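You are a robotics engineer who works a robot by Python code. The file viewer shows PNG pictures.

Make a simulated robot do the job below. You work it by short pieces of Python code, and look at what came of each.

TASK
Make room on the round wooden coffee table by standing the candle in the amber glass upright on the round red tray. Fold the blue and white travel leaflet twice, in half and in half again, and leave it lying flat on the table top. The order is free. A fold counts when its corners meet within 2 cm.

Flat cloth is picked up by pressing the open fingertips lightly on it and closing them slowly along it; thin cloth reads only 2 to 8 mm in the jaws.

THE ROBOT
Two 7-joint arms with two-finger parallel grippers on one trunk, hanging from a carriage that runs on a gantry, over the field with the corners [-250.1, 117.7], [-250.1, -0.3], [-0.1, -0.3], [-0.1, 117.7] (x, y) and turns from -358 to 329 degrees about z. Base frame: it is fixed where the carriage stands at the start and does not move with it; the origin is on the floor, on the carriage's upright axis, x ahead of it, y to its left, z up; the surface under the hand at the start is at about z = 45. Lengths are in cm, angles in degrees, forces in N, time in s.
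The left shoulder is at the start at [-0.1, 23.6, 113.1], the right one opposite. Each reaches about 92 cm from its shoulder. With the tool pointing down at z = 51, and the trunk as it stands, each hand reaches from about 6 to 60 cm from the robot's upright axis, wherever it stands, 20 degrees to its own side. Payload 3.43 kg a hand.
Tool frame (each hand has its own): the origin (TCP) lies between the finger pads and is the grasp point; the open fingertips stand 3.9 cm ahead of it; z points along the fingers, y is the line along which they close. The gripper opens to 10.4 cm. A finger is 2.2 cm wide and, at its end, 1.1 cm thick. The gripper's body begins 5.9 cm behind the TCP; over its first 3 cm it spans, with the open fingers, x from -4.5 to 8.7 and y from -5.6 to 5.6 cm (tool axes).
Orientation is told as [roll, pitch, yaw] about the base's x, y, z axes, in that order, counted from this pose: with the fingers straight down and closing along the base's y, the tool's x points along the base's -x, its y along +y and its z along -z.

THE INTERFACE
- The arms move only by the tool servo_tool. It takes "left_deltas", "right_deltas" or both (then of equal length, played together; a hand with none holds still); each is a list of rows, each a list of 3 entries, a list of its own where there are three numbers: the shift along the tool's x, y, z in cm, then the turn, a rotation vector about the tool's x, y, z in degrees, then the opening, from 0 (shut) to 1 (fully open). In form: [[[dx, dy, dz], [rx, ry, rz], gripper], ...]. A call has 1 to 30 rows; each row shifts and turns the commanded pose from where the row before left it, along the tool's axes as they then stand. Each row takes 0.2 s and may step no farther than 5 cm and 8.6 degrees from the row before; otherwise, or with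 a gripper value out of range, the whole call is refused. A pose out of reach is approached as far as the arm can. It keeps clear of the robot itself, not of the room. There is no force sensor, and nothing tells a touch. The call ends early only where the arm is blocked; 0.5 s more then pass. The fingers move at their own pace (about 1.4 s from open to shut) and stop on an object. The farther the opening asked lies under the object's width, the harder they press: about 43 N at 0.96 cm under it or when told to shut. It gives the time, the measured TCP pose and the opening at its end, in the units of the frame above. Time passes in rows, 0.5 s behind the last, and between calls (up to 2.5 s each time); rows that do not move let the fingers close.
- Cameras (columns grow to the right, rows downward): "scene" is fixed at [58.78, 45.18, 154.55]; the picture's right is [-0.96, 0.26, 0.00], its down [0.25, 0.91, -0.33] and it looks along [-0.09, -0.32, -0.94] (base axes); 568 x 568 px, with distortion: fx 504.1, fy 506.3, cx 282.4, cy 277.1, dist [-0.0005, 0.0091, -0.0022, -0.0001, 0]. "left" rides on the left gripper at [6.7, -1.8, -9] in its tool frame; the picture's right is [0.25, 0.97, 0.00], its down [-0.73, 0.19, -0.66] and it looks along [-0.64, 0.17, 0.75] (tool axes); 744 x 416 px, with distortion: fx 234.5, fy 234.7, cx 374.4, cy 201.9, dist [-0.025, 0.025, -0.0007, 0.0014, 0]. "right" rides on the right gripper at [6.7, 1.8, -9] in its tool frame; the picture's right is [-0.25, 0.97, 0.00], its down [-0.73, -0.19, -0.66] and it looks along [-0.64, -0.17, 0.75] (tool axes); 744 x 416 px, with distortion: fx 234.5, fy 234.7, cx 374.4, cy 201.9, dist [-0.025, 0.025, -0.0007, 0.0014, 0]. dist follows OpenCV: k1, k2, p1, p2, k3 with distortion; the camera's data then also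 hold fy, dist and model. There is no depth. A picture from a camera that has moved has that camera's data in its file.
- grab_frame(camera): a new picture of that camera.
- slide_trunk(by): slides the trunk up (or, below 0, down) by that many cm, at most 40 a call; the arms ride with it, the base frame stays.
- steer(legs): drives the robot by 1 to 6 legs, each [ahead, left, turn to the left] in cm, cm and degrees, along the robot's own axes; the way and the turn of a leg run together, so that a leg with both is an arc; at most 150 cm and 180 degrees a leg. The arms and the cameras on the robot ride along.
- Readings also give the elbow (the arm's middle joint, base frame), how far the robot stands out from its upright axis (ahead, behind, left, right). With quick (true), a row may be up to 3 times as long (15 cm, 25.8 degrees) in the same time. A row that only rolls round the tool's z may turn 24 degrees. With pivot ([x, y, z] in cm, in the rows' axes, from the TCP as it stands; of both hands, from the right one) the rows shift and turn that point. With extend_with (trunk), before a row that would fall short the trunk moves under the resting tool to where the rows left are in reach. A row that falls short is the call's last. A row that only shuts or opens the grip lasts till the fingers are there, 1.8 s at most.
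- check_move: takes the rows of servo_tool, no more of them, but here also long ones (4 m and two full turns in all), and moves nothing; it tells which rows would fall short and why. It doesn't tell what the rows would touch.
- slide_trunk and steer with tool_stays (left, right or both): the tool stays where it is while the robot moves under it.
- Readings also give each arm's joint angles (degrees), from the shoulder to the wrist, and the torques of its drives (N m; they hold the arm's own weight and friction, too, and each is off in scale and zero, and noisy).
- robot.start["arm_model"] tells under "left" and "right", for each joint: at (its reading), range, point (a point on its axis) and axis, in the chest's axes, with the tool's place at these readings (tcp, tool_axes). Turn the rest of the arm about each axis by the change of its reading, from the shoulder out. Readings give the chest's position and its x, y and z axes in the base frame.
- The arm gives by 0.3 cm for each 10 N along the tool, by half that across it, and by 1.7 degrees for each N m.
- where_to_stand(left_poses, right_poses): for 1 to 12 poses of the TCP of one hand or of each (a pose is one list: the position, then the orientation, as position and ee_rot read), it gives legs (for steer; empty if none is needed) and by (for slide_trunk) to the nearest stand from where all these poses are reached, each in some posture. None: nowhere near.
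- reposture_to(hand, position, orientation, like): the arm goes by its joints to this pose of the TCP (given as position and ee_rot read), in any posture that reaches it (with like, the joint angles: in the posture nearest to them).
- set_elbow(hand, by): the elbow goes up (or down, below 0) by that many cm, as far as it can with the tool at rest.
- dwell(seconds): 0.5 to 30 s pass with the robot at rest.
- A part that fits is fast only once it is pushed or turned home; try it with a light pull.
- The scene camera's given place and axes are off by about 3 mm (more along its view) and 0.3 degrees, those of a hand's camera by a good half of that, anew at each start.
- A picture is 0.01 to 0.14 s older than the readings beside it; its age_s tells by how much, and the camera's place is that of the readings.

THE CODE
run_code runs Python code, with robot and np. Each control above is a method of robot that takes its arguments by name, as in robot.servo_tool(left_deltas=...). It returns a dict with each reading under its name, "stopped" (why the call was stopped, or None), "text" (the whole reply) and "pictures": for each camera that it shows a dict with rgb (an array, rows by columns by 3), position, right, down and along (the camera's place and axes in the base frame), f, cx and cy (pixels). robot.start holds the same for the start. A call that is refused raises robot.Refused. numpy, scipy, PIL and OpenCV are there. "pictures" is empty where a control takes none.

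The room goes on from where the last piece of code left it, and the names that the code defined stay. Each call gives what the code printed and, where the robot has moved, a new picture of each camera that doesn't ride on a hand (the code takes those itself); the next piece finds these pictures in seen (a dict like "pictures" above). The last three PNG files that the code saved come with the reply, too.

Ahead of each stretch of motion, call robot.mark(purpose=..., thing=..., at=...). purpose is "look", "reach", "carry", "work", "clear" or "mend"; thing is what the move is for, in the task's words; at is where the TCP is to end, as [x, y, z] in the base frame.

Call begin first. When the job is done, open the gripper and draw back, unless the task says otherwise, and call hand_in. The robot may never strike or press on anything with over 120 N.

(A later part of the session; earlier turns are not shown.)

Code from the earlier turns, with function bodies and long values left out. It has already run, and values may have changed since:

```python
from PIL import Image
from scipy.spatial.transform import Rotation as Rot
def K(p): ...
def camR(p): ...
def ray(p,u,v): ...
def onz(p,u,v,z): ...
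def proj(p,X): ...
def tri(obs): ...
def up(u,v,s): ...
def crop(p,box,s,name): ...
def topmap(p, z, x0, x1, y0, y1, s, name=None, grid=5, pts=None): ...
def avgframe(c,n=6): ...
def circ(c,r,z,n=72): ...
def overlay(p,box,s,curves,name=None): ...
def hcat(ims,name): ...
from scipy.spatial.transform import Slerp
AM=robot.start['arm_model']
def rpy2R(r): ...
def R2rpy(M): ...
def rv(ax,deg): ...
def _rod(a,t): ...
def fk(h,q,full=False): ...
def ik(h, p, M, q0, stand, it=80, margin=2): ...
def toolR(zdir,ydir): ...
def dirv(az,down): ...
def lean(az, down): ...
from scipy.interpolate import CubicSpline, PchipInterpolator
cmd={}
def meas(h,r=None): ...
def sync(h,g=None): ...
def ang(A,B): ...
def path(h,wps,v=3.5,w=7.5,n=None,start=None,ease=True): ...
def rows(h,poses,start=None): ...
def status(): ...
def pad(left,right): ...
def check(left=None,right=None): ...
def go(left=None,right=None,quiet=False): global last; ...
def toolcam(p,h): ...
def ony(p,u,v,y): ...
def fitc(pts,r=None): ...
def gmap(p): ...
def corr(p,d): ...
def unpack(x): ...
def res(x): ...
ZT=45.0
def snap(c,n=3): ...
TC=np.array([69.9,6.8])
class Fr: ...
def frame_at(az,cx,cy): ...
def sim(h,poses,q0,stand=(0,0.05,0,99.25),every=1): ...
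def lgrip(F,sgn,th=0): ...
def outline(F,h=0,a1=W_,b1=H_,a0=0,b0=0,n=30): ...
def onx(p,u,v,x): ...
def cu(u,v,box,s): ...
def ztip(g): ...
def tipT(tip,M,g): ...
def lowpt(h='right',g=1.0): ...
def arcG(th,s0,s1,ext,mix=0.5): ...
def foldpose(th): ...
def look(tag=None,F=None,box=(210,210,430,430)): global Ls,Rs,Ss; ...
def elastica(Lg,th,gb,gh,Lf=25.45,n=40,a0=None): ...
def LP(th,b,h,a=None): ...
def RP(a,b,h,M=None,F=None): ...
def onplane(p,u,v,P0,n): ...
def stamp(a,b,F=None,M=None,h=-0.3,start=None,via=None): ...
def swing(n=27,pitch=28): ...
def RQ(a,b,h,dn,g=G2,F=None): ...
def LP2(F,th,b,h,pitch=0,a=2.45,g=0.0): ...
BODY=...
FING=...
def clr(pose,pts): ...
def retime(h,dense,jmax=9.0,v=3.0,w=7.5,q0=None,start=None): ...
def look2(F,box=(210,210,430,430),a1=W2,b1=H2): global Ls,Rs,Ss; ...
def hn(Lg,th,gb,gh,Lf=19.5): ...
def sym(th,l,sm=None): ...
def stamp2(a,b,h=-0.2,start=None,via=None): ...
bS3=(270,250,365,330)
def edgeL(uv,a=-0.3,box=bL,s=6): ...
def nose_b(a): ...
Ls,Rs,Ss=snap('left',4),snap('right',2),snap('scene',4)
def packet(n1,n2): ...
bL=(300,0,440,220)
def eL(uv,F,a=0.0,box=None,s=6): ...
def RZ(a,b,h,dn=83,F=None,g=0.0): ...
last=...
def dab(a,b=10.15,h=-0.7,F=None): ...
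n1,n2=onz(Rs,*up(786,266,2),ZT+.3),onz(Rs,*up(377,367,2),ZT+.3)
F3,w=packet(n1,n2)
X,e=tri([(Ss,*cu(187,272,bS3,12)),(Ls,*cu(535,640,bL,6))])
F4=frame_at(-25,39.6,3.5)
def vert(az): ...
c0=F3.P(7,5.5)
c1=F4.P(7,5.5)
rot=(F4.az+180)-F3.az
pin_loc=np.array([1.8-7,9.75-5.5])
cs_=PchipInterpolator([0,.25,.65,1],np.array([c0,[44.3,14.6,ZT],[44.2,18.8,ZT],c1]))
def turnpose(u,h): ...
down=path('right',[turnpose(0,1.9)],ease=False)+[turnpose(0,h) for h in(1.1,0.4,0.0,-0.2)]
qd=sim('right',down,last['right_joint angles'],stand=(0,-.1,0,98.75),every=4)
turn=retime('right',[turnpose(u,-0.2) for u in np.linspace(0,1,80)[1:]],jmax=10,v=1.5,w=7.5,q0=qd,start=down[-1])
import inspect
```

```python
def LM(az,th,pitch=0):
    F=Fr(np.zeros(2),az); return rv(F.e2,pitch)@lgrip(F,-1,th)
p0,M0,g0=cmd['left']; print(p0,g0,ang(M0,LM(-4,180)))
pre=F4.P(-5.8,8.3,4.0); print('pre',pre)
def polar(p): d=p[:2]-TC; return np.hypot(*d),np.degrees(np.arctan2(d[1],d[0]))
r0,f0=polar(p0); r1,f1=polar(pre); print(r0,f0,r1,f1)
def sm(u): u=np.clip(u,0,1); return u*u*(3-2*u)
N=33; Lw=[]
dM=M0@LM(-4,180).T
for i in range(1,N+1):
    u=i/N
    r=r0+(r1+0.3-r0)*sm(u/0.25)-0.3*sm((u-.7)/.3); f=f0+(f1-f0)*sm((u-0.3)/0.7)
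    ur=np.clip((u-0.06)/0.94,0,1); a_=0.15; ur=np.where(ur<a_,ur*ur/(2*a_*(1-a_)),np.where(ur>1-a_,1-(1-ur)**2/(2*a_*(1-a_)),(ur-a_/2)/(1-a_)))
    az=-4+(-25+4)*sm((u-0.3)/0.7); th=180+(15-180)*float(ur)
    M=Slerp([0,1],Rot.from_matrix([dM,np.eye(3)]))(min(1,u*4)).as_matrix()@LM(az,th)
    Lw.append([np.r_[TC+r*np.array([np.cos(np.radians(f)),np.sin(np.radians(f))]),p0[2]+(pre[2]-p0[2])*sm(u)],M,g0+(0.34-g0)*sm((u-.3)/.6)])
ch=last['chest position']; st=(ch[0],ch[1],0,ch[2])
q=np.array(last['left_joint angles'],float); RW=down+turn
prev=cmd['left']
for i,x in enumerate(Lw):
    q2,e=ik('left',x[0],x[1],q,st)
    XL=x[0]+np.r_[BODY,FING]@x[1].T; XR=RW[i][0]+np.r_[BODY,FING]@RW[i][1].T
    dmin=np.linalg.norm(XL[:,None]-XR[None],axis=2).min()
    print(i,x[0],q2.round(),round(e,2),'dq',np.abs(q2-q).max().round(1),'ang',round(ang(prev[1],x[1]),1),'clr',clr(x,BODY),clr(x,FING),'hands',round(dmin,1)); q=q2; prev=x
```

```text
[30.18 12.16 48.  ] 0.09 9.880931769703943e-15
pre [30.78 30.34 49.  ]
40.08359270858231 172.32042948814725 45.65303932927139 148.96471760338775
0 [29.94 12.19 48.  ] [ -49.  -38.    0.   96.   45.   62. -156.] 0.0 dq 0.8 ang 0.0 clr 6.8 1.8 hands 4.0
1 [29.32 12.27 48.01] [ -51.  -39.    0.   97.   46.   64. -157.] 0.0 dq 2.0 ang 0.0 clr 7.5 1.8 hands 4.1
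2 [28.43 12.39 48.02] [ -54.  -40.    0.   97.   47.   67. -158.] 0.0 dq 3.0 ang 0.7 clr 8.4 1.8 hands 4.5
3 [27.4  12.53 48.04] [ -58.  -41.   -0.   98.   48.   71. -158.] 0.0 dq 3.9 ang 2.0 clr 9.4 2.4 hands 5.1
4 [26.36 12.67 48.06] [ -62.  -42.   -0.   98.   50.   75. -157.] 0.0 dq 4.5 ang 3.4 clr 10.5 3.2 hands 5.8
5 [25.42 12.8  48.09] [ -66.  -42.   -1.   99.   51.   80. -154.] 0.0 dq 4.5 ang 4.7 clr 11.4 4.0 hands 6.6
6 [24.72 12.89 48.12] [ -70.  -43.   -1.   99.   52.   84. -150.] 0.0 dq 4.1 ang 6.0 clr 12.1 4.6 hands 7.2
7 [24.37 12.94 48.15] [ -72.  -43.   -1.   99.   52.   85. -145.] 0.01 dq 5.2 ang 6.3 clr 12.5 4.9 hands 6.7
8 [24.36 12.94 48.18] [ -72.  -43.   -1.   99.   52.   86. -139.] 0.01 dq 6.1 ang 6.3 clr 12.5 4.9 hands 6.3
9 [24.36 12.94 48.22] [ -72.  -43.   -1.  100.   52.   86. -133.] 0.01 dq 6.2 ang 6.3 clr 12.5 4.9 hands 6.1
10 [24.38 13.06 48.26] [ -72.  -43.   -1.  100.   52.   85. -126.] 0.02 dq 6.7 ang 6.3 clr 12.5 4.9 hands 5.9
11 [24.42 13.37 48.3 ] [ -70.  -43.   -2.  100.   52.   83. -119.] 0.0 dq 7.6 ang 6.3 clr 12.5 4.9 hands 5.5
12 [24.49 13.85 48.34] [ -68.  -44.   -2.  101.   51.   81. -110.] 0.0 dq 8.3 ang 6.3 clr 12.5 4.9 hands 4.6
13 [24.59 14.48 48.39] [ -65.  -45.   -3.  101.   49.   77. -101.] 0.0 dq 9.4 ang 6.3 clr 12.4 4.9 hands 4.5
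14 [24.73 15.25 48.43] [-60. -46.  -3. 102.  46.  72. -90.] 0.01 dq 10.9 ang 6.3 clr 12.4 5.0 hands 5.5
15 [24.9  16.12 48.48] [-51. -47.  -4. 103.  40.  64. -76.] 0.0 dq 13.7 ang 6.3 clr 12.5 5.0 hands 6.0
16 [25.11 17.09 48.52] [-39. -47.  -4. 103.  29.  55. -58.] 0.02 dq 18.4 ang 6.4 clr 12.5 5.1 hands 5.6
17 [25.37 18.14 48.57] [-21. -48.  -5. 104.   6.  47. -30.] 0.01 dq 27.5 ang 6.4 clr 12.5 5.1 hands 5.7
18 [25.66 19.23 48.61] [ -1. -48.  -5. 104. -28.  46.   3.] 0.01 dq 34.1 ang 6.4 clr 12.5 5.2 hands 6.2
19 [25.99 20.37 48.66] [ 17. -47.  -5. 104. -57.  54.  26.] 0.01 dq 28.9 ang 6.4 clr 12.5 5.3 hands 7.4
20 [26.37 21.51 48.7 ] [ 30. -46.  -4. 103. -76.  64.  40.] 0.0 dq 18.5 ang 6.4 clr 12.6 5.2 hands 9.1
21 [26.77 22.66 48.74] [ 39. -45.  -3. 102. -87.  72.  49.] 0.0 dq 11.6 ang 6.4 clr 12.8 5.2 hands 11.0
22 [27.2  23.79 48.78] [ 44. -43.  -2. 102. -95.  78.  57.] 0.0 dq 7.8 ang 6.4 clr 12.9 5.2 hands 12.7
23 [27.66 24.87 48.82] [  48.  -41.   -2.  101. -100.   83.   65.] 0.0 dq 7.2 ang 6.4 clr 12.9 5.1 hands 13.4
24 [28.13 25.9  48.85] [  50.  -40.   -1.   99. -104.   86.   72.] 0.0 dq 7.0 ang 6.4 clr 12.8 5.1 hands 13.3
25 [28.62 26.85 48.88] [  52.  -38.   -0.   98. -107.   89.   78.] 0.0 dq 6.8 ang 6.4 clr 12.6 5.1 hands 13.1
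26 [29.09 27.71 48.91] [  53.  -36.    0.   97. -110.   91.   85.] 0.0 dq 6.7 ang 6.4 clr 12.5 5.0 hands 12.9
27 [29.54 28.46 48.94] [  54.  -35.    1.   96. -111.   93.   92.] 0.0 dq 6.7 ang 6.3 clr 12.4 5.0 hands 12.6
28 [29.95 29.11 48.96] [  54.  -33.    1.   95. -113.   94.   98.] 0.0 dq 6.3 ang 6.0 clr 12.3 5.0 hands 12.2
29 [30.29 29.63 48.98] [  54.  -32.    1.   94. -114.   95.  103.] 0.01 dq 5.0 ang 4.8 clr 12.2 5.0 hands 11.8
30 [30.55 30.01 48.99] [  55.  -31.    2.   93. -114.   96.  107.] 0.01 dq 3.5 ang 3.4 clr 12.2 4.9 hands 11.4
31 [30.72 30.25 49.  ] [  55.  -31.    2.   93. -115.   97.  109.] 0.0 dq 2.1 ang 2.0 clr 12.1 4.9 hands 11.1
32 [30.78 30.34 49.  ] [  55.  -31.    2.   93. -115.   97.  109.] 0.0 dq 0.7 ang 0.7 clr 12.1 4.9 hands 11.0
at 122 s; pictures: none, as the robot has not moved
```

```python
print(last['text'])
for hd in (25,35,45):
    print('heading',hd)
    qL=np.array(last['left_joint angles'],float); qR=np.array(last['right_joint angles'],float)
    for h_ in np.linspace(0,hd,8):
        s_=(0,0,h_,ch[2]); qL,_=ik('left',*cmd['left'][:2],qL,s_); qR,_=ik('right',*cmd['right'][:2],qR,s_)
    print(qL.round(),qR.round()); mx=0; mr=0
    for i,x in enumerate(Lw):
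        q2,e=ik('left',x[0],x[1],qL,s_); mx=max(mx,np.abs(q2-qL).max()); qL=q2
        q2,e2=ik('right',RW[i][0],RW[i][1],qR,s_); mr=max(mr,np.abs(q2-qR).max()); qR=q2
        if i%8==0:
            T,Mm,pts,axs=fk('left',qL,True); el=rv([0,0,1],hd)@pts[3]+[0,0,ch[2]]
            print(i,qL.round(),round(e,2),'elbow',el.round(),qR.round(),round(e2,2))
    print('max dq',mx,mr)
S=snap('scene'); Image.fromarray(S['rgb']).resize((1136,1136),Image.BICUBIC).save('a.png')
```

```text
time: 121.2
left_position: [30.38, 11.95, 48.11]
left_ee_rot: [90.0, 0.3, -94.2]
left_opening: 0.93
left_joint angles: [-48.4, -38.2, 0.4, 96.2, 45.4, 61.2, -155.5]
left_joint torques: [-0.99, -2.86, 6.5, 8.33, -0.86, 0.59, -0.02]
left_elbow: [-11.47, 36.27, 71.11]
right_position: [34.67, 18.06, 49.25]
right_ee_rot: [-0.1, -6.7, 98.3]
right_opening: 0.0
right_joint angles: [-48.6, 0.7, 49.7, 38.1, 36.5, -101.3, -18.6]
right_joint torques: [0.35, 13.89, 21.08, 12.35, 0.24, 0.07, 0.01]
right_elbow: [9.8, -12.36, 75.06]
right joints allow a turn about the tool's z of: [190.0, -150.0]
trunk travel left (down, up): [-0.1, 63.9]
robot x, y, heading: [-0.14, 0.25, 0.1]
stands out: [40.8, 19.1, 44.2, 33.8]
chest position: [0.04, -0.13, 98.73]
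chest axes: [[1.0, 0.0, 0.0015], [0.0, 1.0, -0.0017], [-0.0015, 0.0017, 1.0]]
heading 25
[ -47.  -28.    1.   90.   27.   37. -132.] [ -31.  -22.   60.   53.   37. -104.  -10.]
0 [ -48.  -28.    1.   91.   27.   38. -132.] 0.0 elbow [-21.  26.  68.] [ -31.  -22.   61.   52.   37. -105.   -3.] 0.0
8 [ -53.  -36.   -1.   96.   31.   44. -108.] 0.02 elbow [-24.  29.  70.] [ -31.  -20.   63.   45.   34. -106.   37.] 0.01
16 [-29. -36.  -3.  99. -18.  35. -12.] 0.01 elbow [-27.  23.  71.] [ -27.  -21.   59.   50.   34. -107.   -5.] 0.01
24 [  8. -28.   2.  90. -90.  66.  81.] 0.0 elbow [-19.  15.  68.] [ -22.  -15.   53.   51.   35. -108.  -66.] 0.01
32 [  15.  -19.    5.   82. -103.   79.  118.] 0.0 elbow [-14.  18.  67.] [ -23.   -1.   43.   46.   34. -107. -118.] 0.0
max dq 18.02303901811422 7.975817176533436
heading 35
[ -49.  -24.    1.   88.   15.   32. -119.] [ -23.  -31.   63.   60.   37. -104.   -7.]
0 [ -49.  -24.    0.   88.   15.   32. -119.] 0.0 elbow [-23.  22.  68.] [ -24.  -31.   64.   59.   37. -105.   -0.] 0.0
8 [-52. -32.  -1.  94.  16.  36. -92.] 0.0 elbow [-27.  23.  69.] [ -24.  -30.   66.   51.   34. -107.   39.] 0.01
16 [-32. -32.  -1.  95. -34.  35.   2.] 0.0 elbow [-28.  19.  69.] [ -19.  -31.   63.   56.   34. -107.   -3.] 0.01
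24 [ -3. -23.   5.  85. -90.  65.  83.] 0.0 elbow [-20.  15.  67.] [ -14.  -25.   56.   59.   35. -109.  -64.] 0.01
32 [   4.  -13.    7.   74. -102.   78.  119.] 0.0 elbow [-15.  18.  66.] [ -14.  -12.   48.   53.   35. -109. -115.] 0.0
max dq 15.752479770454695 8.062411960749124
heading 45
[ -52.  -19.    0.   85.   -0.   28. -104.] [ -15.  -41.   66.   67.   37. -104.   -5.]
0 [ -52.  -20.    0.   85.   -1.   28. -103.] 0.0 elbow [-24.  18.  67.] [ -16.  -41.   66.   66.   36. -104.    2.] 0.0
8 [-52. -28.  -0.  92.  -2.  31. -74.] 0.0 elbow [-29.  18.  69.] [ -16.  -40.   69.   59.   34. -107.   41.] 0.0
16 [-35. -28.   2.  90. -47.  37.  14.] 0.01 elbow [-28.  15.  68.] [ -11.  -41.   65.   64.   34. -107.   -1.] 0.01
24 [-11. -17.   7.  78. -92.  66.  84.] 0.0 elbow [-20.  15.  67.] [  -5.  -35.   59.   66.   35. -109.  -63.] 0.01
32 [  -6.   -6.    9.   66. -102.   78.  119.] 0.0 elbow [-15.  18.  67.] [  -5.  -22.   52.   61.   36. -110. -114.] 0.0
max dq 13.568690461424875 8.17829416755347
at 122 s; pictures: a.png
```

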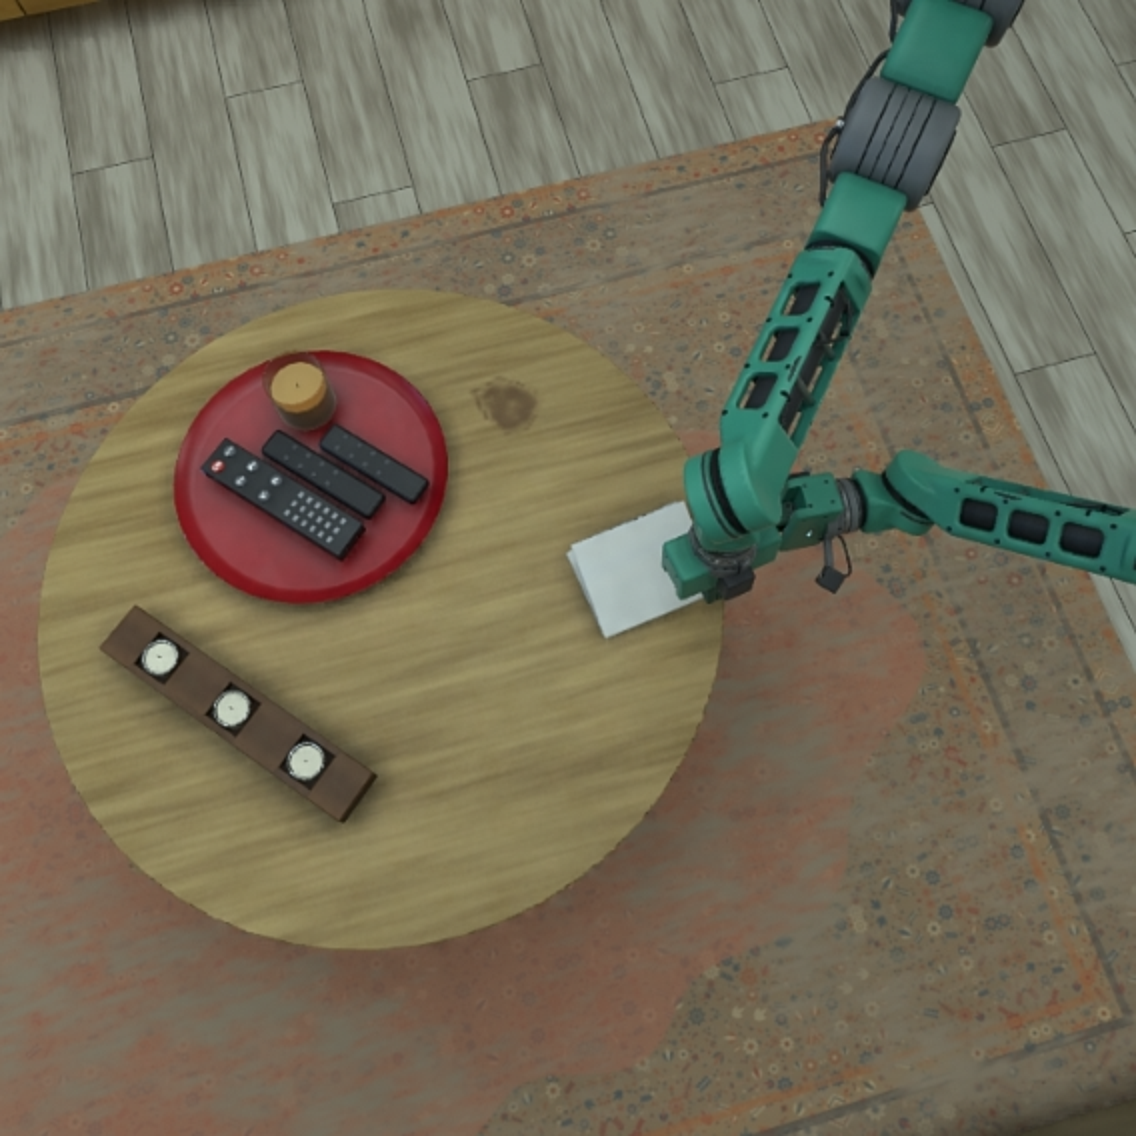

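```python
robot.mark(purpose='mend',thing='travel leaflet (top flap springs open): stand for working at its spine side',at=[35.4,16.8,49.0])
last=robot.steer(legs=[[0,0,35]],tool_stays='both'); print(last['text'])
def stand():
    ch=last['chest position']; return (ch[0],ch[1],last['robot x, y, heading'][2],ch[2])
src=inspect.getsource(retime).replace("ch=last['chest position']; st=(ch[0],ch[1],0,ch[2])","st=stand()"); exec(src)
status()
```

```text
time: 125.0
left_position: [30.4, 11.95, 48.1]
left_ee_rot: [90.0, 0.3, -94.2]
left_opening: 0.93
left_joint angles: [-48.4, -38.1, 0.4, 96.2, 45.4, 61.2, -155.5]
left_joint torques: [-0.47, -2.93, 6.35, 8.3, -0.9, 0.44, 0.01]
left_elbow: [-11.14, 36.41, 71.1]
right_position: [34.42, 18.11, 47.76]
right_ee_rot: [-0.1, -6.7, 98.3]
right_opening: 0.0
right_joint angles: [-48.7, 1.9, 47.6, 37.1, 35.4, -98.8, -19.9]
right_joint torques: [0.07, 13.15, 21.4, 13.26, 0.18, 0.03, 0.01]
right_elbow: [9.89, -12.0, 75.12]
trunk travel left (down, up): [-0.1, 63.9]
robot x, y, heading: [-0.14, 0.25, 0.1]
stands out: [40.8, 19.1, 44.2, 33.8]
chest position: [0.05, -0.13, 98.73]
chest axes: [[1.0, 0.0, 0.0016], [0.0, 1.0, -0.0017], [-0.0016, 0.0017, 1.0]]
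stopped in leg 1: the robot was blocked (the scanner: something stands in an arm's way); the commanded pose is now the measured one
left pos [30.4  11.95 48.1 ] err [ 0.22 -0.21  0.1 ] rot err [ 0.3  -0.02 -0.2 ] open 0.93 q [-48.4, -38.1, 0.4, 96.2, 45.4, 61.2, -155.5] tau [-0.47, -2.93, 6.35, 8.3, -0.9, 0.44, 0.01]
right pos [34.42 18.11 47.76] err [-0.35 -0.15 -1.51] rot err [-0.28 -0.14  0.25] open 0.0 q [-48.7, 1.9, 47.6, 37.1, 35.4, -98.8, -19.9] tau [0.07, 13.15, 21.4, 13.26, 0.18, 0.03, 0.01]
t 125.0 chest [0.05, -0.13, 98.73] stopped stopped in leg 1: the robot was blocked (the scanner: something stands in an arm's way); the commanded pose is now the measured one
at 125 s; pictures: scene
```

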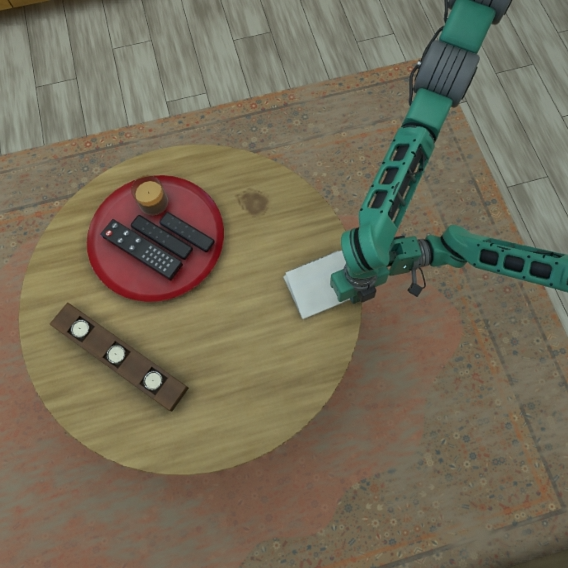

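```python
sync('left'); sync('right')
Ls,Rs,Ss=snap('left'),snap('right'),snap('scene'); cv=[outline(F3,0.2,14,10.95)]
overlay(Rs,(0,0,744,416),2,cv,'a.png'); overlay(Ls,(0,0,744,416),2,cv,'b.png')
P0=robot.start['pictures']; print(P0.keys())
im=Image.new('RGB',(744*2,416*2))
im.paste(Image.fromarray(P0['left']['rgb']),(0,0)) if 'left' in P0 else None
im.paste(Image.fromarray(P0['right']['rgb']),(744,0)) if 'right' in P0 else None
im.paste(Image.fromarray(P0['scene']['rgb']).resize((416,416)),(0,416)); im.save('c.png')
print(robot.start['text'][:1500])
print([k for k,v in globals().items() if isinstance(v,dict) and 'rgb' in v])
```

```text
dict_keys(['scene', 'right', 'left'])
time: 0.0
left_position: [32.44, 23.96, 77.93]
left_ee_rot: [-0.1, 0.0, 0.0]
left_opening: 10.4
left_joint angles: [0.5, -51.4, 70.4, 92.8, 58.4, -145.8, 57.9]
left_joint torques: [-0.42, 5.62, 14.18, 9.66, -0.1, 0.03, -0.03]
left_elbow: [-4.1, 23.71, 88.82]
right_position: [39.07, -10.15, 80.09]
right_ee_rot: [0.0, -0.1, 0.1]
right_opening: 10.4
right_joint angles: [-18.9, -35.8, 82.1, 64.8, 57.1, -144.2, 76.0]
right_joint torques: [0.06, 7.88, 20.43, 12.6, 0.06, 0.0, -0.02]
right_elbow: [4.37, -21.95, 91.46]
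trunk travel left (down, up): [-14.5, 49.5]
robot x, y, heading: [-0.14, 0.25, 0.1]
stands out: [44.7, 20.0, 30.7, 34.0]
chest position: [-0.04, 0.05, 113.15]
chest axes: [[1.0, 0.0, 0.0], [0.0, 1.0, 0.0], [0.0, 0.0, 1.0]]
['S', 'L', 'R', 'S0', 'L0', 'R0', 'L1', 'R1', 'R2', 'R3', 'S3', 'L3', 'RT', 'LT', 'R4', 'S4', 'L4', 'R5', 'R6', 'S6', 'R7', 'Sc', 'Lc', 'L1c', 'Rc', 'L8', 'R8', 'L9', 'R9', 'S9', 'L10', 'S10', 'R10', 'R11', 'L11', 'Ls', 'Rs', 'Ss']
at 125 s; pictures: a.png, b.png, c.png
```

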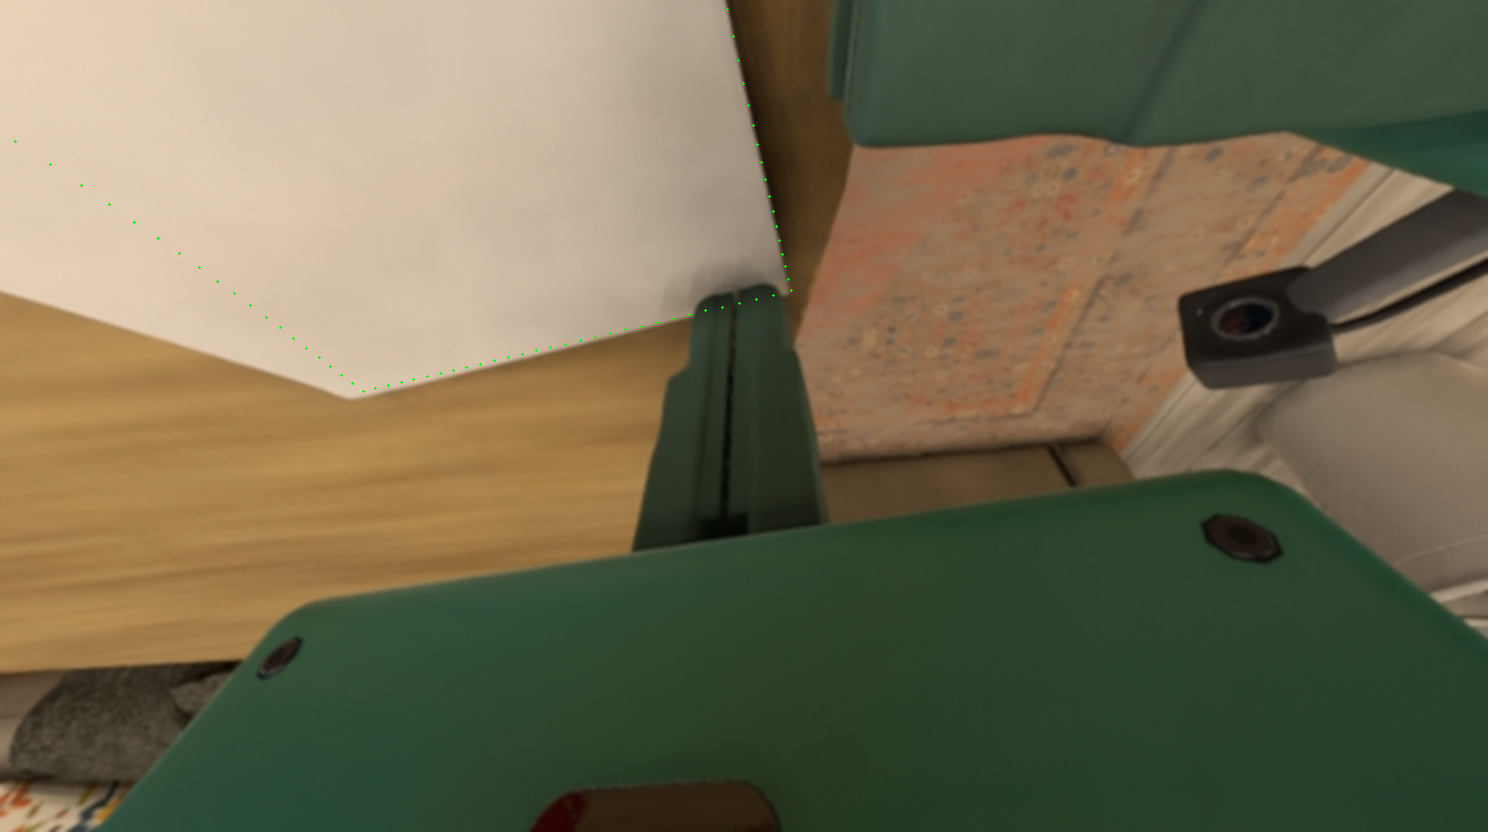

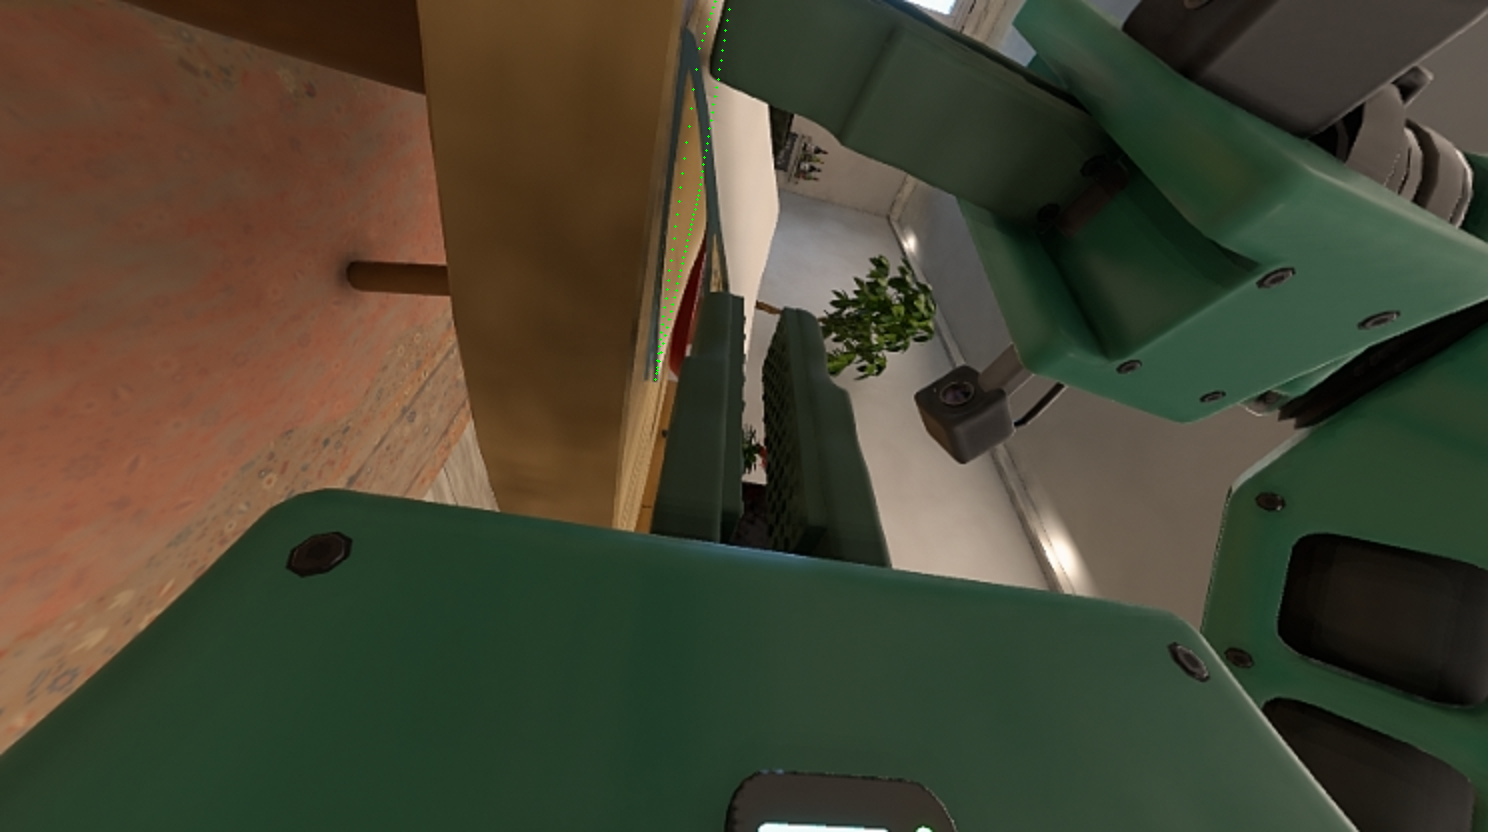

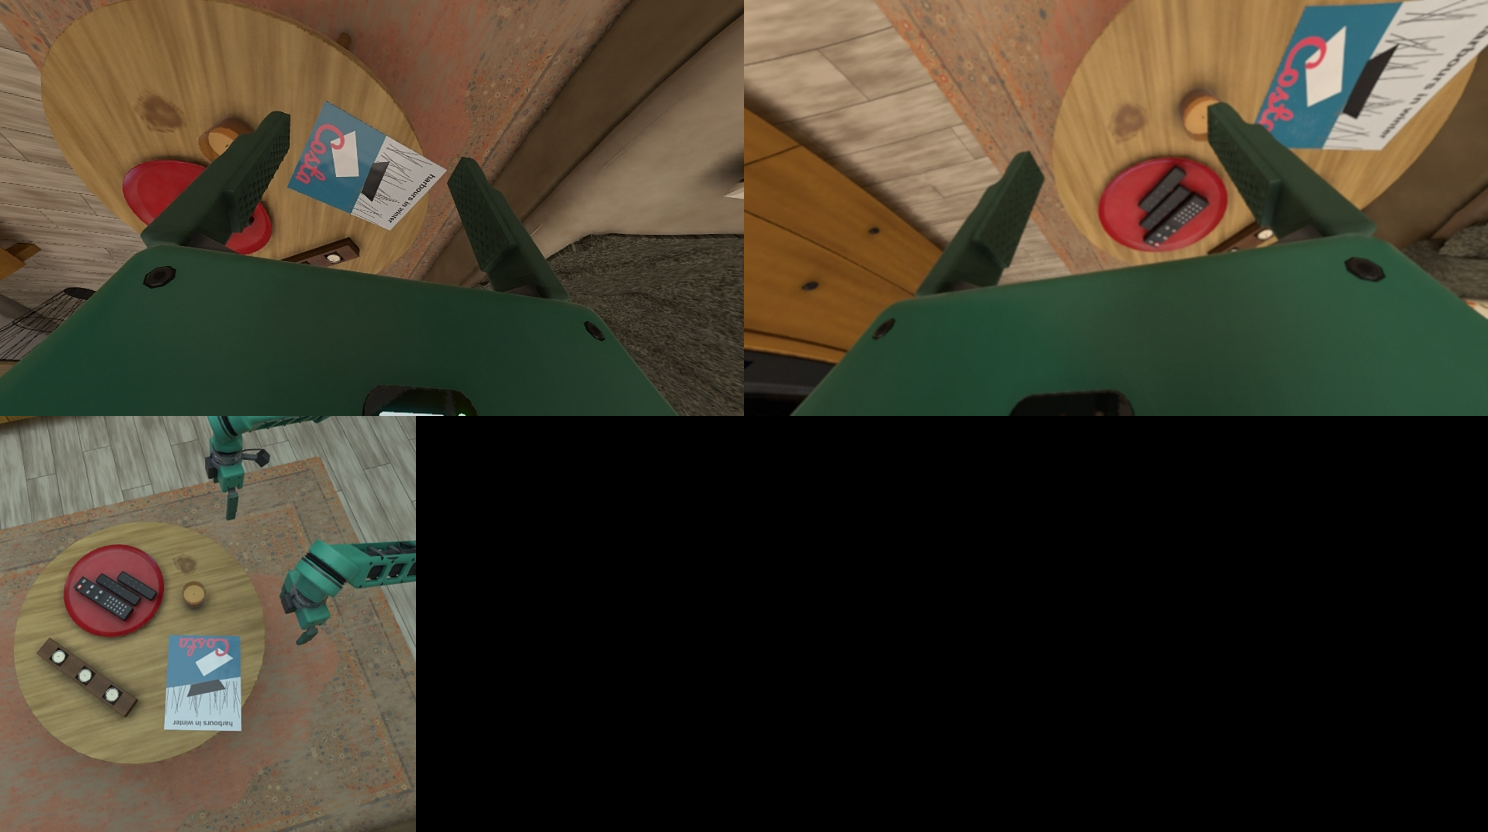

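```python
print(cs_(0),cs_(.5),cs_(1),F3.P(0,0,0), Fr(cs_(0),F3.az).P(*pin_loc,0), F3.loc(Fr(cs_(0),F3.az).P(*pin_loc,0)))
Ms_=meas('right'); print(Ms_)
for az in (-10,-4,4,12):
    Fx=frame_at(az,39.6,3.5); print('az',az,Fx.P(0,0,0),Fx.P(0,10.95,0))
    qL=np.array(last['left_joint angles'],float); st=stand()
    for (a,d,h,th) in [(-5.8,8.3,4,150),(-5.8,8.3,4,90),(-5.8,8.3,4,15),(4.4,8.3,3.5,15),(4.4,3,2.4,38),(4.4,0,5,120),(4.4,0,2,90)]:
        qL,e=ik('left',Fx.P(a,d,h),LM(az,th),qL,st); print('  L',(a,d,h,th),qL.round(),round(e,2))
    qR=np.array(last['right_joint angles'],float); pin1=Fx.P(12.2,-0.3,2); pin0=F3.P(1.8,11.25,2); rt=(az+180)-F3.az
    for u in np.linspace(0,1,9):
        qR,e=ik('right',pin0+(pin1-pin0)*u,vert(F3.az+45+rt*u),qR,st)
        if u in(0,.5,1): print('  R',u,qR.round(),round(e,2))
print(AM['right']['range'],AM['left']['range'])
```

```text
[41.15 13.31 45.  ] [44.26 17.1  45.  ] [41.2  22.39 45.  ] [35.01  6.87 45.  ] [35.4  16.77 45.  ] [1.8  9.75 0.  ]
(array([34.42, 18.11, 47.76]), array([[ 0.14, -0.99, -0.02],
       [-0.98, -0.14,  0.12],
       [-0.12, -0.  , -0.99]]))
az -10 [30.29 10.23 45.  ] [32.2  21.01 45.  ]
  L (-5.8, 8.3, 4, 150) [ -4. -48.  -4. 104. -21.  44. -64.] 0.02
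  L (-5.8, 8.3, 4, 90) [ -4. -49.  -3. 104. -21.  44.  -4.] 0.01
  L (-5.8, 8.3, 4, 15) [ -4. -49.  -2. 103. -21.  45.  71.] 0.02
  L (4.4, 8.3, 3.5, 15) [ -8. -36.   1.  96. -13.  34.  70.] 0.0
  L (4.4, 3, 2.4, 38) [-28. -34.   1.  93.  22.  40.  14.] 0.0
  L (4.4, 0, 5, 120) [-37. -37.   6.  95.  38.  43. -84.] 0.01
  L (4.4, 0, 2, 90) [-37. -33.   3.  90.  33.  46. -50.] 0.0
  R 0.0 [ -50.    8.   47.   27.   31. -100.   28.] 0.0
  R 0.5 [ -43.    5.   44.   38.   33. -104.  -58.] 0.01
  R 1.0 [ -37.    5.   38.   46.   34. -107. -144.] 0.01
az -4 [30.15  6.07 45.  ] [30.92 16.99 45.  ]
  L (-5.8, 8.3, 4, 150) [ -64.  -45.   -1.  102.   50.   77. -133.] 0.0
  L (-5.8, 8.3, 4, 90) [-64. -45.  -3. 103.  50.  77. -73.] 0.0
  L (-5.8, 8.3, 4, 15) [-64. -44.  -4. 104.  50.  77.   2.] 0.01
  L (4.4, 8.3, 3.5, 15) [-30. -33.  -3.  97.  34.  44.  25.] 0.0
  L (4.4, 3, 2.4, 38) [-45. -28.  -2.  92.  46.  56. -13.] 0.01
  L (4.4, 0, 5, 120) [ -51.  -30.    3.   93.   53.   60. -105.] 0.02
  L (4.4, 0, 2, 90) [-51. -26.  -0.  88.  50.  62. -71.] 0.0
  R 0.0 [ -50.    8.   47.   27.   31. -100.   28.] 0.0
  R 0.5 [ -42.    2.   45.   40.   33. -105.  -62.] 0.02
  R 1.0 [ -34.    0.   40.   49.   35. -109. -152.] 0.02
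az 4 [30.64  0.55 45.  ] [29.88 11.47 45.  ]
  L (-5.8, 8.3, 4, 150) [ -80.  -34.    1.   95.   55.  102. -154.] 0.0
  L (-5.8, 8.3, 4, 90) [-80. -34.  -1.  97.  55. 102. -94.] 0.02
  L (-5.8, 8.3, 4, 15) [-80. -32.  -3.  98.  55. 102. -19.] 0.0
  L (4.4, 8.3, 3.5, 15) [-51. -26.  -3.  93.  54.  69.  -3.] 0.01
  L (4.4, 3, 2.4, 38) [-58. -19.  -2.  85.  56.  76. -31.] 0.01
  L (4.4, 0, 5, 120) [ -61.  -19.    3.   86.   58.   78. -119.] 0.01
  L (4.4, 0, 2, 90) [-61. -15.  -1.  80.  56.  79. -85.] 0.0
  R 0.0 [ -50.    8.   47.   27.   31. -100.   28.] 0.0
  R 0.5 [ -41.   -1.   46.   42.   34. -106.  -67.] 0.0
  R 1.0 [ -30.   -4.   41.   53.   36. -110. -163.] 0.0
az 12 [31.89 -4.86 45.  ] [29.62  5.85 45.  ]
  L (-5.8, 8.3, 4, 150) [ -82.  -21.    3.   85.   53.  115. -165.] 0.0
  L (-5.8, 8.3, 4, 90) [ -82.  -20.    1.   86.   53.  115. -106.] 0.02
  L (-5.8, 8.3, 4, 15) [-82. -18.  -2.  88.  53. 115. -31.] 0.0
  L (4.4, 8.3, 3.5, 15) [-60. -16.  -2.  85.  57.  88. -17.] 0.0
  L (4.4, 3, 2.4, 38) [-63.  -6.  -3.  75.  57.  91. -40.] 0.0
  L (4.4, 0, 5, 120) [ -65.   -5.    2.   74.   58.   92. -127.] 0.0
  L (4.4, 0, 2, 90) [-65.  -1.  -2.  68.  56.  93. -92.] 0.0
  R 0.0 [ -50.    8.   47.   27.   31. -100.   28.] 0.0
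  R 0.5 [ -39.   -3.   47.   44.   34. -107.  -73.] 0.0
  R 1.0 [ -26.   19.  -13.   90.   41. -120. -170.] 0.19
[[-107.0, 107.0], [-66.0, 124.0], [-26.0, 95.0], [2.0, 147.0], [-164.0, 164.0], [-164.0, 164.0], [-172.0, 172.0]] [[-107.0, 107.0], [-66.0, 124.0], [-26.0, 95.0], [2.0, 147.0], [-164.0, 164.0], [-164.0, 164.0], [-172.0, 172.0]]
at 125 s; pictures: none, as the robot has not moved
```

```python
F4=frame_at(3,39.6,3.5); rot=F4.az+180-F3.az
pin0=F3.P(1.8,9.9,0); pin1=F4.P(12.2,1.05,0); a0=F3.az+90-70
def RP(p,h,az): M=vert(az); return [tipT(np.array([p[0],p[1],ZT+h]),M,0),M,0.0]
def trap(N,a=0.15):
    u=np.arange(1,N+1)/N; return np.where(u<a,u*u/(2*a*(1-a)),np.where(u>1-a,1-(1-u)**2/(2*a*(1-a)),(u-a/2)/(1-a)))
s0=cmd['right']; e0=RP(pin0,2.2,a0); fr=Slerp([0,1],Rot.from_matrix([s0[1],e0[1]]))
down=[[s0[0]+np.array([0,0,1.0]),s0[1],0.0]]
for u in trap(10,0.12):
    p=s0[0]+(e0[0]-s0[0])*u; p[2]=e0[0][2]; down.append([p,fr(u).as_matrix(),0.0])
down+=[RP(pin0,h,a0) for h in(1.3,0.5,0.0,-0.3)]
turn=[RP(pin0+(pin1-pin0)*u,-0.3,a0+rot*u) for u in trap(26,0.12)]
RW=down+turn; N=len(RW)
p0,M0,g0=cmd['left']; pre=F4.P(-5.6,8.3,4.0); dM=M0@LM(-4,180).T; Lw=[]
ur=np.r_[np.zeros(N-30),trap(30,0.2)]
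for i in range(1,N+1):
    u=i/N; p=p0+(pre-p0)*np.array([sm(u/0.22),sm((u-0.1)/0.8),sm(u/.5)])
    M=Slerp([0,1],Rot.from_matrix([dM,np.eye(3)]))(min(1,u*4)).as_matrix()@LM(-4+(F4.az+4)*sm(u/0.25),180-165*ur[i-1])
    Lw.append([p,M,g0+(0.34-g0)*sm((u-.4)/.5)])
def box(x,y,z,n=5): return np.array([[a,b,c] for a in np.linspace(*x,n) for b in np.linspace(*y,n) for c in np.linspace(*z,n)])
def HP(h,g=0): 
    s=-1 if h=='left' else 1; w=1.4+5.2*g
    return np.r_[box((-4.5,8.7),(-5.6,5.6),(-5.9,-21),7),box((-1.1,1.1),(-w,w),(-5.5,ztip(g)),4),box((4.5,9.2),(s*1.8-2.2,s*1.8+2.2),(-7,-11),3)]
def hh(l,r):
    XL=l[0]+HP('left',l[2])@l[1].T; XR=r[0]+HP('right',r[2])@r[1].T; return round(float(np.linalg.norm(XL[:,None]-XR[None],axis=2).min()),1)
def simboth(Lw,RW,every=3):
    qL=np.array(last['left_joint angles'],float); qR=np.array(last['right_joint angles'],float); st=stand(); pl,pr=cmd['left'],cmd['right']; Lw,RW=pad(Lw or [cmd['left']],RW or [cmd['right']])
    for i,(l,r) in enumerate(zip(Lw,RW)):
        a,e=ik('left',l[0],l[1],qL,st); b,e2=ik('right',r[0],r[1],qR,st)
        an=max(ang(pl[1],l[1]),ang(pr[1],r[1]))
        if i%every==0 or i==len(Lw)-1 or an>8.5 or max(e,e2)>.1: print(i,l[0].round(1),a.round(),'dq',np.abs(a-qL).max().round(),'|',r[0].round(1),b.round(),'dq',np.abs(b-qR).max().round(),'ik',round(max(e,e2),2),'ang',round(an,1),'clr',clr(l,BODY),'hh',hh(l,r))
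        qL,qR,pl,pr=a,b,l,r
simboth(Lw,RW,2)
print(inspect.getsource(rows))
import matplotlib
print(HP('left').shape)
```

```text
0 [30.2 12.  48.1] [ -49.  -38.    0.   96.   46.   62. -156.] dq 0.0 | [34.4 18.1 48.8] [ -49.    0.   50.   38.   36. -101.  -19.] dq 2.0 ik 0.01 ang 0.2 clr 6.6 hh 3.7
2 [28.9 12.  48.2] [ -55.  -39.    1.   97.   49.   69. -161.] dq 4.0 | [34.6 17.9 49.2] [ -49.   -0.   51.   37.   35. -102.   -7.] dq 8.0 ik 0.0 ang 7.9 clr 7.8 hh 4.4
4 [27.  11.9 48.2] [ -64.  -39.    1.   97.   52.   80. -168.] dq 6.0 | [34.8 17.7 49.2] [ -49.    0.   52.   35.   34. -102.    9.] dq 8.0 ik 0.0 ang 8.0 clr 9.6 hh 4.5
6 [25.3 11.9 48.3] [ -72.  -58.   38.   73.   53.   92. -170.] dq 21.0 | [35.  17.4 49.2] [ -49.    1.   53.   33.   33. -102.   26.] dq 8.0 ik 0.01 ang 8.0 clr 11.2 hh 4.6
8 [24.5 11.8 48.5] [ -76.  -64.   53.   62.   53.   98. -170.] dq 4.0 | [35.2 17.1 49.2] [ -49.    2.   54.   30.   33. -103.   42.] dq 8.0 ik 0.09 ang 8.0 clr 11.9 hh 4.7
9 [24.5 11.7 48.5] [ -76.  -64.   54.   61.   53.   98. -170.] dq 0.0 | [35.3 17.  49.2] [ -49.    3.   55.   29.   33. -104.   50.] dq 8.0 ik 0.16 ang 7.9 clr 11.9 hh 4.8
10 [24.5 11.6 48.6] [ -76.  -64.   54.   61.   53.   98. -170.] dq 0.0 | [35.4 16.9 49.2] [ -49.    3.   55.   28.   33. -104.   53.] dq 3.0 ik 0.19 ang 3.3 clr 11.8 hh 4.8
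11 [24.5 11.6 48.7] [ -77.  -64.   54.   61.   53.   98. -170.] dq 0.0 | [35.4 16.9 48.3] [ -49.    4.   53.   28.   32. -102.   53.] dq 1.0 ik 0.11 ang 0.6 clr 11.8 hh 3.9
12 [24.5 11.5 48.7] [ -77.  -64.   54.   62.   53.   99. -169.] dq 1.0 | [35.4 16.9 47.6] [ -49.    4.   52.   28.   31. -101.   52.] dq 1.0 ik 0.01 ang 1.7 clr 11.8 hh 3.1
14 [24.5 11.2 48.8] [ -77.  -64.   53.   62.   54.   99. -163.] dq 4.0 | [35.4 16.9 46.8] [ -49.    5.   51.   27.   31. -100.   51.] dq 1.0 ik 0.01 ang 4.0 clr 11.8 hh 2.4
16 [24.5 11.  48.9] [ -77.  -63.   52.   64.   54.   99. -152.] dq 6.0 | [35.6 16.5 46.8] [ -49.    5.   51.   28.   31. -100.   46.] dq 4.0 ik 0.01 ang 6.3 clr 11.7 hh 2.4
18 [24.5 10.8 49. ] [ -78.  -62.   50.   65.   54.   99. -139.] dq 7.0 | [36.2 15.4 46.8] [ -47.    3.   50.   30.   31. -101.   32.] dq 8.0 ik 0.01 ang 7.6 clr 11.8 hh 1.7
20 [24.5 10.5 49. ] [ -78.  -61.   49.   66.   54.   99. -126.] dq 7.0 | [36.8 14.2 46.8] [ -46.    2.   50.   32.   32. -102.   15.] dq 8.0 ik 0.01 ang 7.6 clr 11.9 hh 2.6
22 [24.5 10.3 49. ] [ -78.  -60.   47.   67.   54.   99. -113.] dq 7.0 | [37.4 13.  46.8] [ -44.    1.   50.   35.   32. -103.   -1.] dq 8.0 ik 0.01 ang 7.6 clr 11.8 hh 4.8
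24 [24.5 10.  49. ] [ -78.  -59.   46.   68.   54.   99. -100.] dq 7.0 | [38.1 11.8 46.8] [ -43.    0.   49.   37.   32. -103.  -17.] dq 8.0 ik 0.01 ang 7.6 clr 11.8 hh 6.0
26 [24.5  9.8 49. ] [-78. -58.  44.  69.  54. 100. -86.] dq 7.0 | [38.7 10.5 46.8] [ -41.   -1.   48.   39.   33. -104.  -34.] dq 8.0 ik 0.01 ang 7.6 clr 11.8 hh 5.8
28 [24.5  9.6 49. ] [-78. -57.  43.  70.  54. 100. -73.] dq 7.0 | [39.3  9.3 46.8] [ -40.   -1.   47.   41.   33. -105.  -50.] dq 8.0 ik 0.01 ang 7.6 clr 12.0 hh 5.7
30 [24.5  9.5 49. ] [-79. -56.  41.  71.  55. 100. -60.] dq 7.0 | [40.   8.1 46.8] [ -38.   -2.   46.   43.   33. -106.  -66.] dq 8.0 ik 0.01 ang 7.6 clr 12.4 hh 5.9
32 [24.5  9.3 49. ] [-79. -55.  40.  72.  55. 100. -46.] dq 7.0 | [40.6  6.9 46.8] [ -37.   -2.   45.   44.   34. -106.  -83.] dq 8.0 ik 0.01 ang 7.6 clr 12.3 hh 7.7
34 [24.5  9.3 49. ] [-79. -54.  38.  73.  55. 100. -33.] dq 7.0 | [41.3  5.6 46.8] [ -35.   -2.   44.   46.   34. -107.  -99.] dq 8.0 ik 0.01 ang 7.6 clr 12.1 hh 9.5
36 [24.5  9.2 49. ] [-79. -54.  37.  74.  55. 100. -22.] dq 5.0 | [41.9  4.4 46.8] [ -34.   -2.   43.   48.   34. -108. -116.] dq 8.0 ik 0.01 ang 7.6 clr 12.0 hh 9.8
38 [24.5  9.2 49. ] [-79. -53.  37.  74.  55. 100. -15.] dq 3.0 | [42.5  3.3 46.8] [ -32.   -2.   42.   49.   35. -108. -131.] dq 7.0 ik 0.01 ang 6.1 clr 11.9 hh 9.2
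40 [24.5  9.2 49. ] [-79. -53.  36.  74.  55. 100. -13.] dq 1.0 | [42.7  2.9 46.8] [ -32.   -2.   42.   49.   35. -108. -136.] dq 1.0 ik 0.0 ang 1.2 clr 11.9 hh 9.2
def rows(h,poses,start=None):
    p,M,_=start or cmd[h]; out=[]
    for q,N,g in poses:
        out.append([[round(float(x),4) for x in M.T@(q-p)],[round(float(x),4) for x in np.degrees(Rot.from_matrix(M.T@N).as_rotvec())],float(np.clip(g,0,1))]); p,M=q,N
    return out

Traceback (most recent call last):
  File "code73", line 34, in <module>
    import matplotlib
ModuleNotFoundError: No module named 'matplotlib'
at 125 s; pictures: none, as the robot has not moved
```

```python
ur=np.r_[trap(32,0.08),np.ones(N-32)]; Lw=[]
for i in range(1,N+1):
    u=i/N; p=p0+(pre-p0)*np.array([sm(u/0.3),sm((u-0.1)/0.6),sm(u/.5)])
    M=Slerp([0,1],Rot.from_matrix([dM,np.eye(3)]))(min(1,u*4)).as_matrix()@LM(-4+(F4.az+4)*sm(u/0.35),180-165*ur[i-1])
    Lw.append([p,M,g0+(0.34-g0)*sm((u-.4)/.5)])
simboth(Lw,RW,2)
r=check(Lw,RW)
```

```text
0 [30.3 12.  48.1] [ -48.  -38.    0.   96.   45.   61. -155.] dq 1.0 | [34.4 18.1 48.8] [ -49.    0.   50.   38.   36. -101.  -19.] dq 2.0 ik 0.01 ang 1.1 clr 6.5 hh 3.6
2 [29.5 12.  48.2] [ -52.  -38.    0.   97.   47.   65. -149.] dq 4.0 | [34.6 17.9 49.2] [ -49.   -0.   51.   37.   35. -102.   -7.] dq 8.0 ik 0.0 ang 7.9 clr 7.2 hh 3.9
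4 [28.3 11.9 48.2] [ -58.  -39.   -0.   97.   50.   72. -142.] dq 4.0 | [34.8 17.7 49.2] [ -49.    0.   52.   35.   34. -102.    9.] dq 8.0 ik 0.0 ang 8.0 clr 8.4 hh 4.3
6 [26.8 11.8 48.3] [ -65.  -39.   -0.   98.   53.   80. -137.] dq 4.0 | [35.  17.4 49.2] [ -49.    1.   53.   33.   33. -102.   26.] dq 8.0 ik 0.0 ang 8.0 clr 9.7 hh 4.3
8 [25.6 11.7 48.5] [ -71.  -39.   -0.   98.   54.   89. -130.] dq 4.0 | [35.2 17.1 49.2] [ -49.    2.   54.   30.   33. -103.   42.] dq 8.0 ik 0.0 ang 8.0 clr 11.0 hh 4.5
10 [24.7 11.4 48.6] [ -76.  -38.   -1.   98.   55.   95. -123.] dq 4.0 | [35.4 16.9 49.2] [ -49.    3.   55.   28.   33. -104.   53.] dq 3.0 ik 0.02 ang 5.6 clr 11.7 hh 4.7
12 [24.5 11.1 48.7] [ -77.  -38.   -1.   98.   55.   98. -113.] dq 5.0 | [35.4 16.9 47.6] [ -49.    4.   52.   28.   31. -101.   52.] dq 1.0 ik 0.01 ang 5.6 clr 11.8 hh 3.1
14 [24.5 10.8 48.8] [ -77.  -37.   -1.   98.   55.   98. -103.] dq 5.0 | [35.4 16.9 46.8] [ -49.    5.   51.   27.   31. -100.   51.] dq 1.0 ik 0.01 ang 5.6 clr 11.7 hh 2.6
16 [24.5 10.5 48.9] [-78. -37.  -1.  98.  55.  98. -92.] dq 5.0 | [35.6 16.5 46.8] [ -49.    5.   51.   28.   31. -100.   46.] dq 4.0 ik 0.01 ang 5.6 clr 11.8 hh 2.8
18 [24.5 10.2 49. ] [-78. -36.  -1.  98.  55.  99. -82.] dq 5.0 | [36.2 15.4 46.8] [ -47.    3.   50.   30.   31. -101.   32.] dq 8.0 ik 0.01 ang 7.6 clr 11.9 hh 2.8
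20 [24.5  9.9 49. ] [-78. -36.  -1.  98.  55.  99. -71.] dq 5.0 | [36.8 14.2 46.8] [ -46.    2.   50.   32.   32. -102.   15.] dq 8.0 ik 0.01 ang 7.6 clr 12.2 hh 2.2
22 [24.5  9.6 49. ] [-78. -35.  -2.  98.  55.  99. -60.] dq 5.0 | [37.4 13.  46.8] [ -44.    1.   50.   35.   32. -103.   -1.] dq 8.0 ik 0.01 ang 7.6 clr 12.5 hh 4.0
24 [24.5  9.4 49. ] [-79. -35.  -2.  98.  55.  99. -49.] dq 5.0 | [38.1 11.8 46.8] [ -43.    0.   49.   37.   32. -103.  -17.] dq 8.0 ik 0.01 ang 7.6 clr 12.3 hh 5.8
26 [24.5  9.3 49. ] [-79. -34.  -2.  98.  55.  99. -38.] dq 6.0 | [38.7 10.5 46.8] [ -41.   -1.   48.   39.   33. -104.  -34.] dq 8.0 ik 0.01 ang 7.6 clr 12.1 hh 6.2
28 [24.5  9.2 49. ] [-79. -34.  -2.  98.  55.  99. -27.] dq 6.0 | [39.3  9.3 46.8] [ -40.   -1.   47.   41.   33. -105.  -50.] dq 8.0 ik 0.01 ang 7.6 clr 12.0 hh 5.3
30 [24.5  9.2 49. ] [-79. -34.  -3.  98.  55.  99. -18.] dq 3.0 | [40.   8.1 46.8] [ -38.   -2.   46.   43.   33. -106.  -66.] dq 8.0 ik 0.01 ang 7.6 clr 11.9 hh 5.9
32 [24.5  9.2 49. ] [-79. -34.  -3.  98.  55.  99. -17.] dq 0.0 | [40.6  6.9 46.8] [ -37.   -2.   45.   44.   34. -106.  -83.] dq 8.0 ik 0.01 ang 7.6 clr 11.9 hh 7.9
34 [24.5  9.2 49. ] [-79. -34.  -3.  98.  55.  99. -17.] dq 0.0 | [41.3  5.6 46.8] [ -35.   -2.   44.   46.   34. -107.  -99.] dq 8.0 ik 0.01 ang 7.6 clr 11.9 hh 9.7
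36 [24.5  9.2 49. ] [-79. -34.  -3.  98.  55.  99. -17.] dq 0.0 | [41.9  4.4 46.8] [ -34.   -2.   43.   48.   34. -108. -116.] dq 8.0 ik 0.01 ang 7.6 clr 11.9 hh 9.8
38 [24.5  9.2 49. ] [-79. -34.  -3.  98.  55.  99. -17.] dq 0.0 | [42.5  3.3 46.8] [ -32.   -2.   42.   49.   35. -108. -131.] dq 7.0 ik 0.01 ang 6.1 clr 11.9 hh 9.2
40 [24.5  9.2 49. ] [-79. -34.  -3.  98.  55.  99. -17.] dq 0.0 | [42.7  2.9 46.8] [ -32.   -2.   42.   49.   35. -108. -136.] dq 1.0 ik 0.0 ang 1.2 clr 11.9 hh 9.2
every row is in reach
at 125 s; pictures: scene
```

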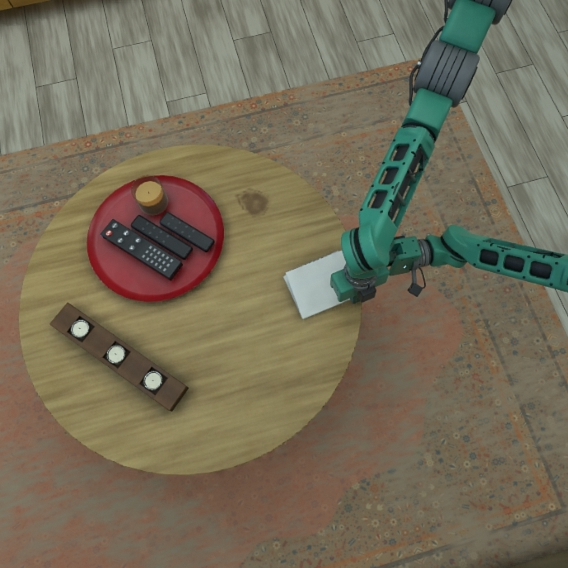

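```python
for i,x in enumerate(Lw): x[0]=x[0]-F4.e1*1.5*sm((i-4)/10)*(1-sm((i-24)/14))
robot.mark(purpose='mend',thing='travel leaflet: press it to turn its spine to the rim',at=[float(v) for v in down[-1][0]])
r=go(left=Lw[:len(down)],right=down)
if not r['stopped']:
    robot.mark(purpose='mend',thing='travel leaflet: turn its spine to the rim',at=[float(v) for v in turn[-1][0]])
    r=go(left=Lw[len(down):],right=turn)
look2(F4,box=(230,190,410,370),a1=14,b1=10.95)
```

```text
left pos [22.67 11.07 48.72] err [-0.34  0.33 -0.12] rot err [0.39 0.11 0.11] open 0.93 q [-84.0, -38.0, 0.4, 97.6, 55.1, 106.0, -106.9] tau [0.23, -1.61, 4.93, 8.02, -1.27, -0.03, -0.05]
right pos [35.39 17.33 47.32] err [0.01 0.41 0.57] rot err [ 0.32 -0.39  0.05] open 0.0 q [-49.1, 5.5, 51.2, 26.4, 30.5, -99.4, 51.4] tau [0.48, 10.29, 14.85, 7.87, -0.28, 0.17, 0.01]
t 128.5 chest [-0.09, 0.09, 98.71] stopped None
left pos [24.23  9.46 48.9 ] err [-0.28  0.23 -0.1 ] rot err [0.09 0.1  0.13] open 3.53 q [-79.5, -35.1, -0.6, 97.2, 55.5, 100.5, -17.4] tau [-0.98, -0.67, 5.82, 8.48, -1.27, 0.09, 0.06]
right pos [42.69  3.49 47.18] err [0.02 0.57 0.43] rot err [ 0.39 -0.16  0.  ] open 0.0 q [-32.1, -2.0, 43.4, 47.7, 34.5, -107.7, -136.5] tau [0.65, 8.73, 13.8, 7.9, -0.76, -0.34, -0.03]
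t 134.4 chest [-0.14, 0.18, 98.73] stopped None
at 134 s; pictures: scene, a.png, b.png, c.png
```

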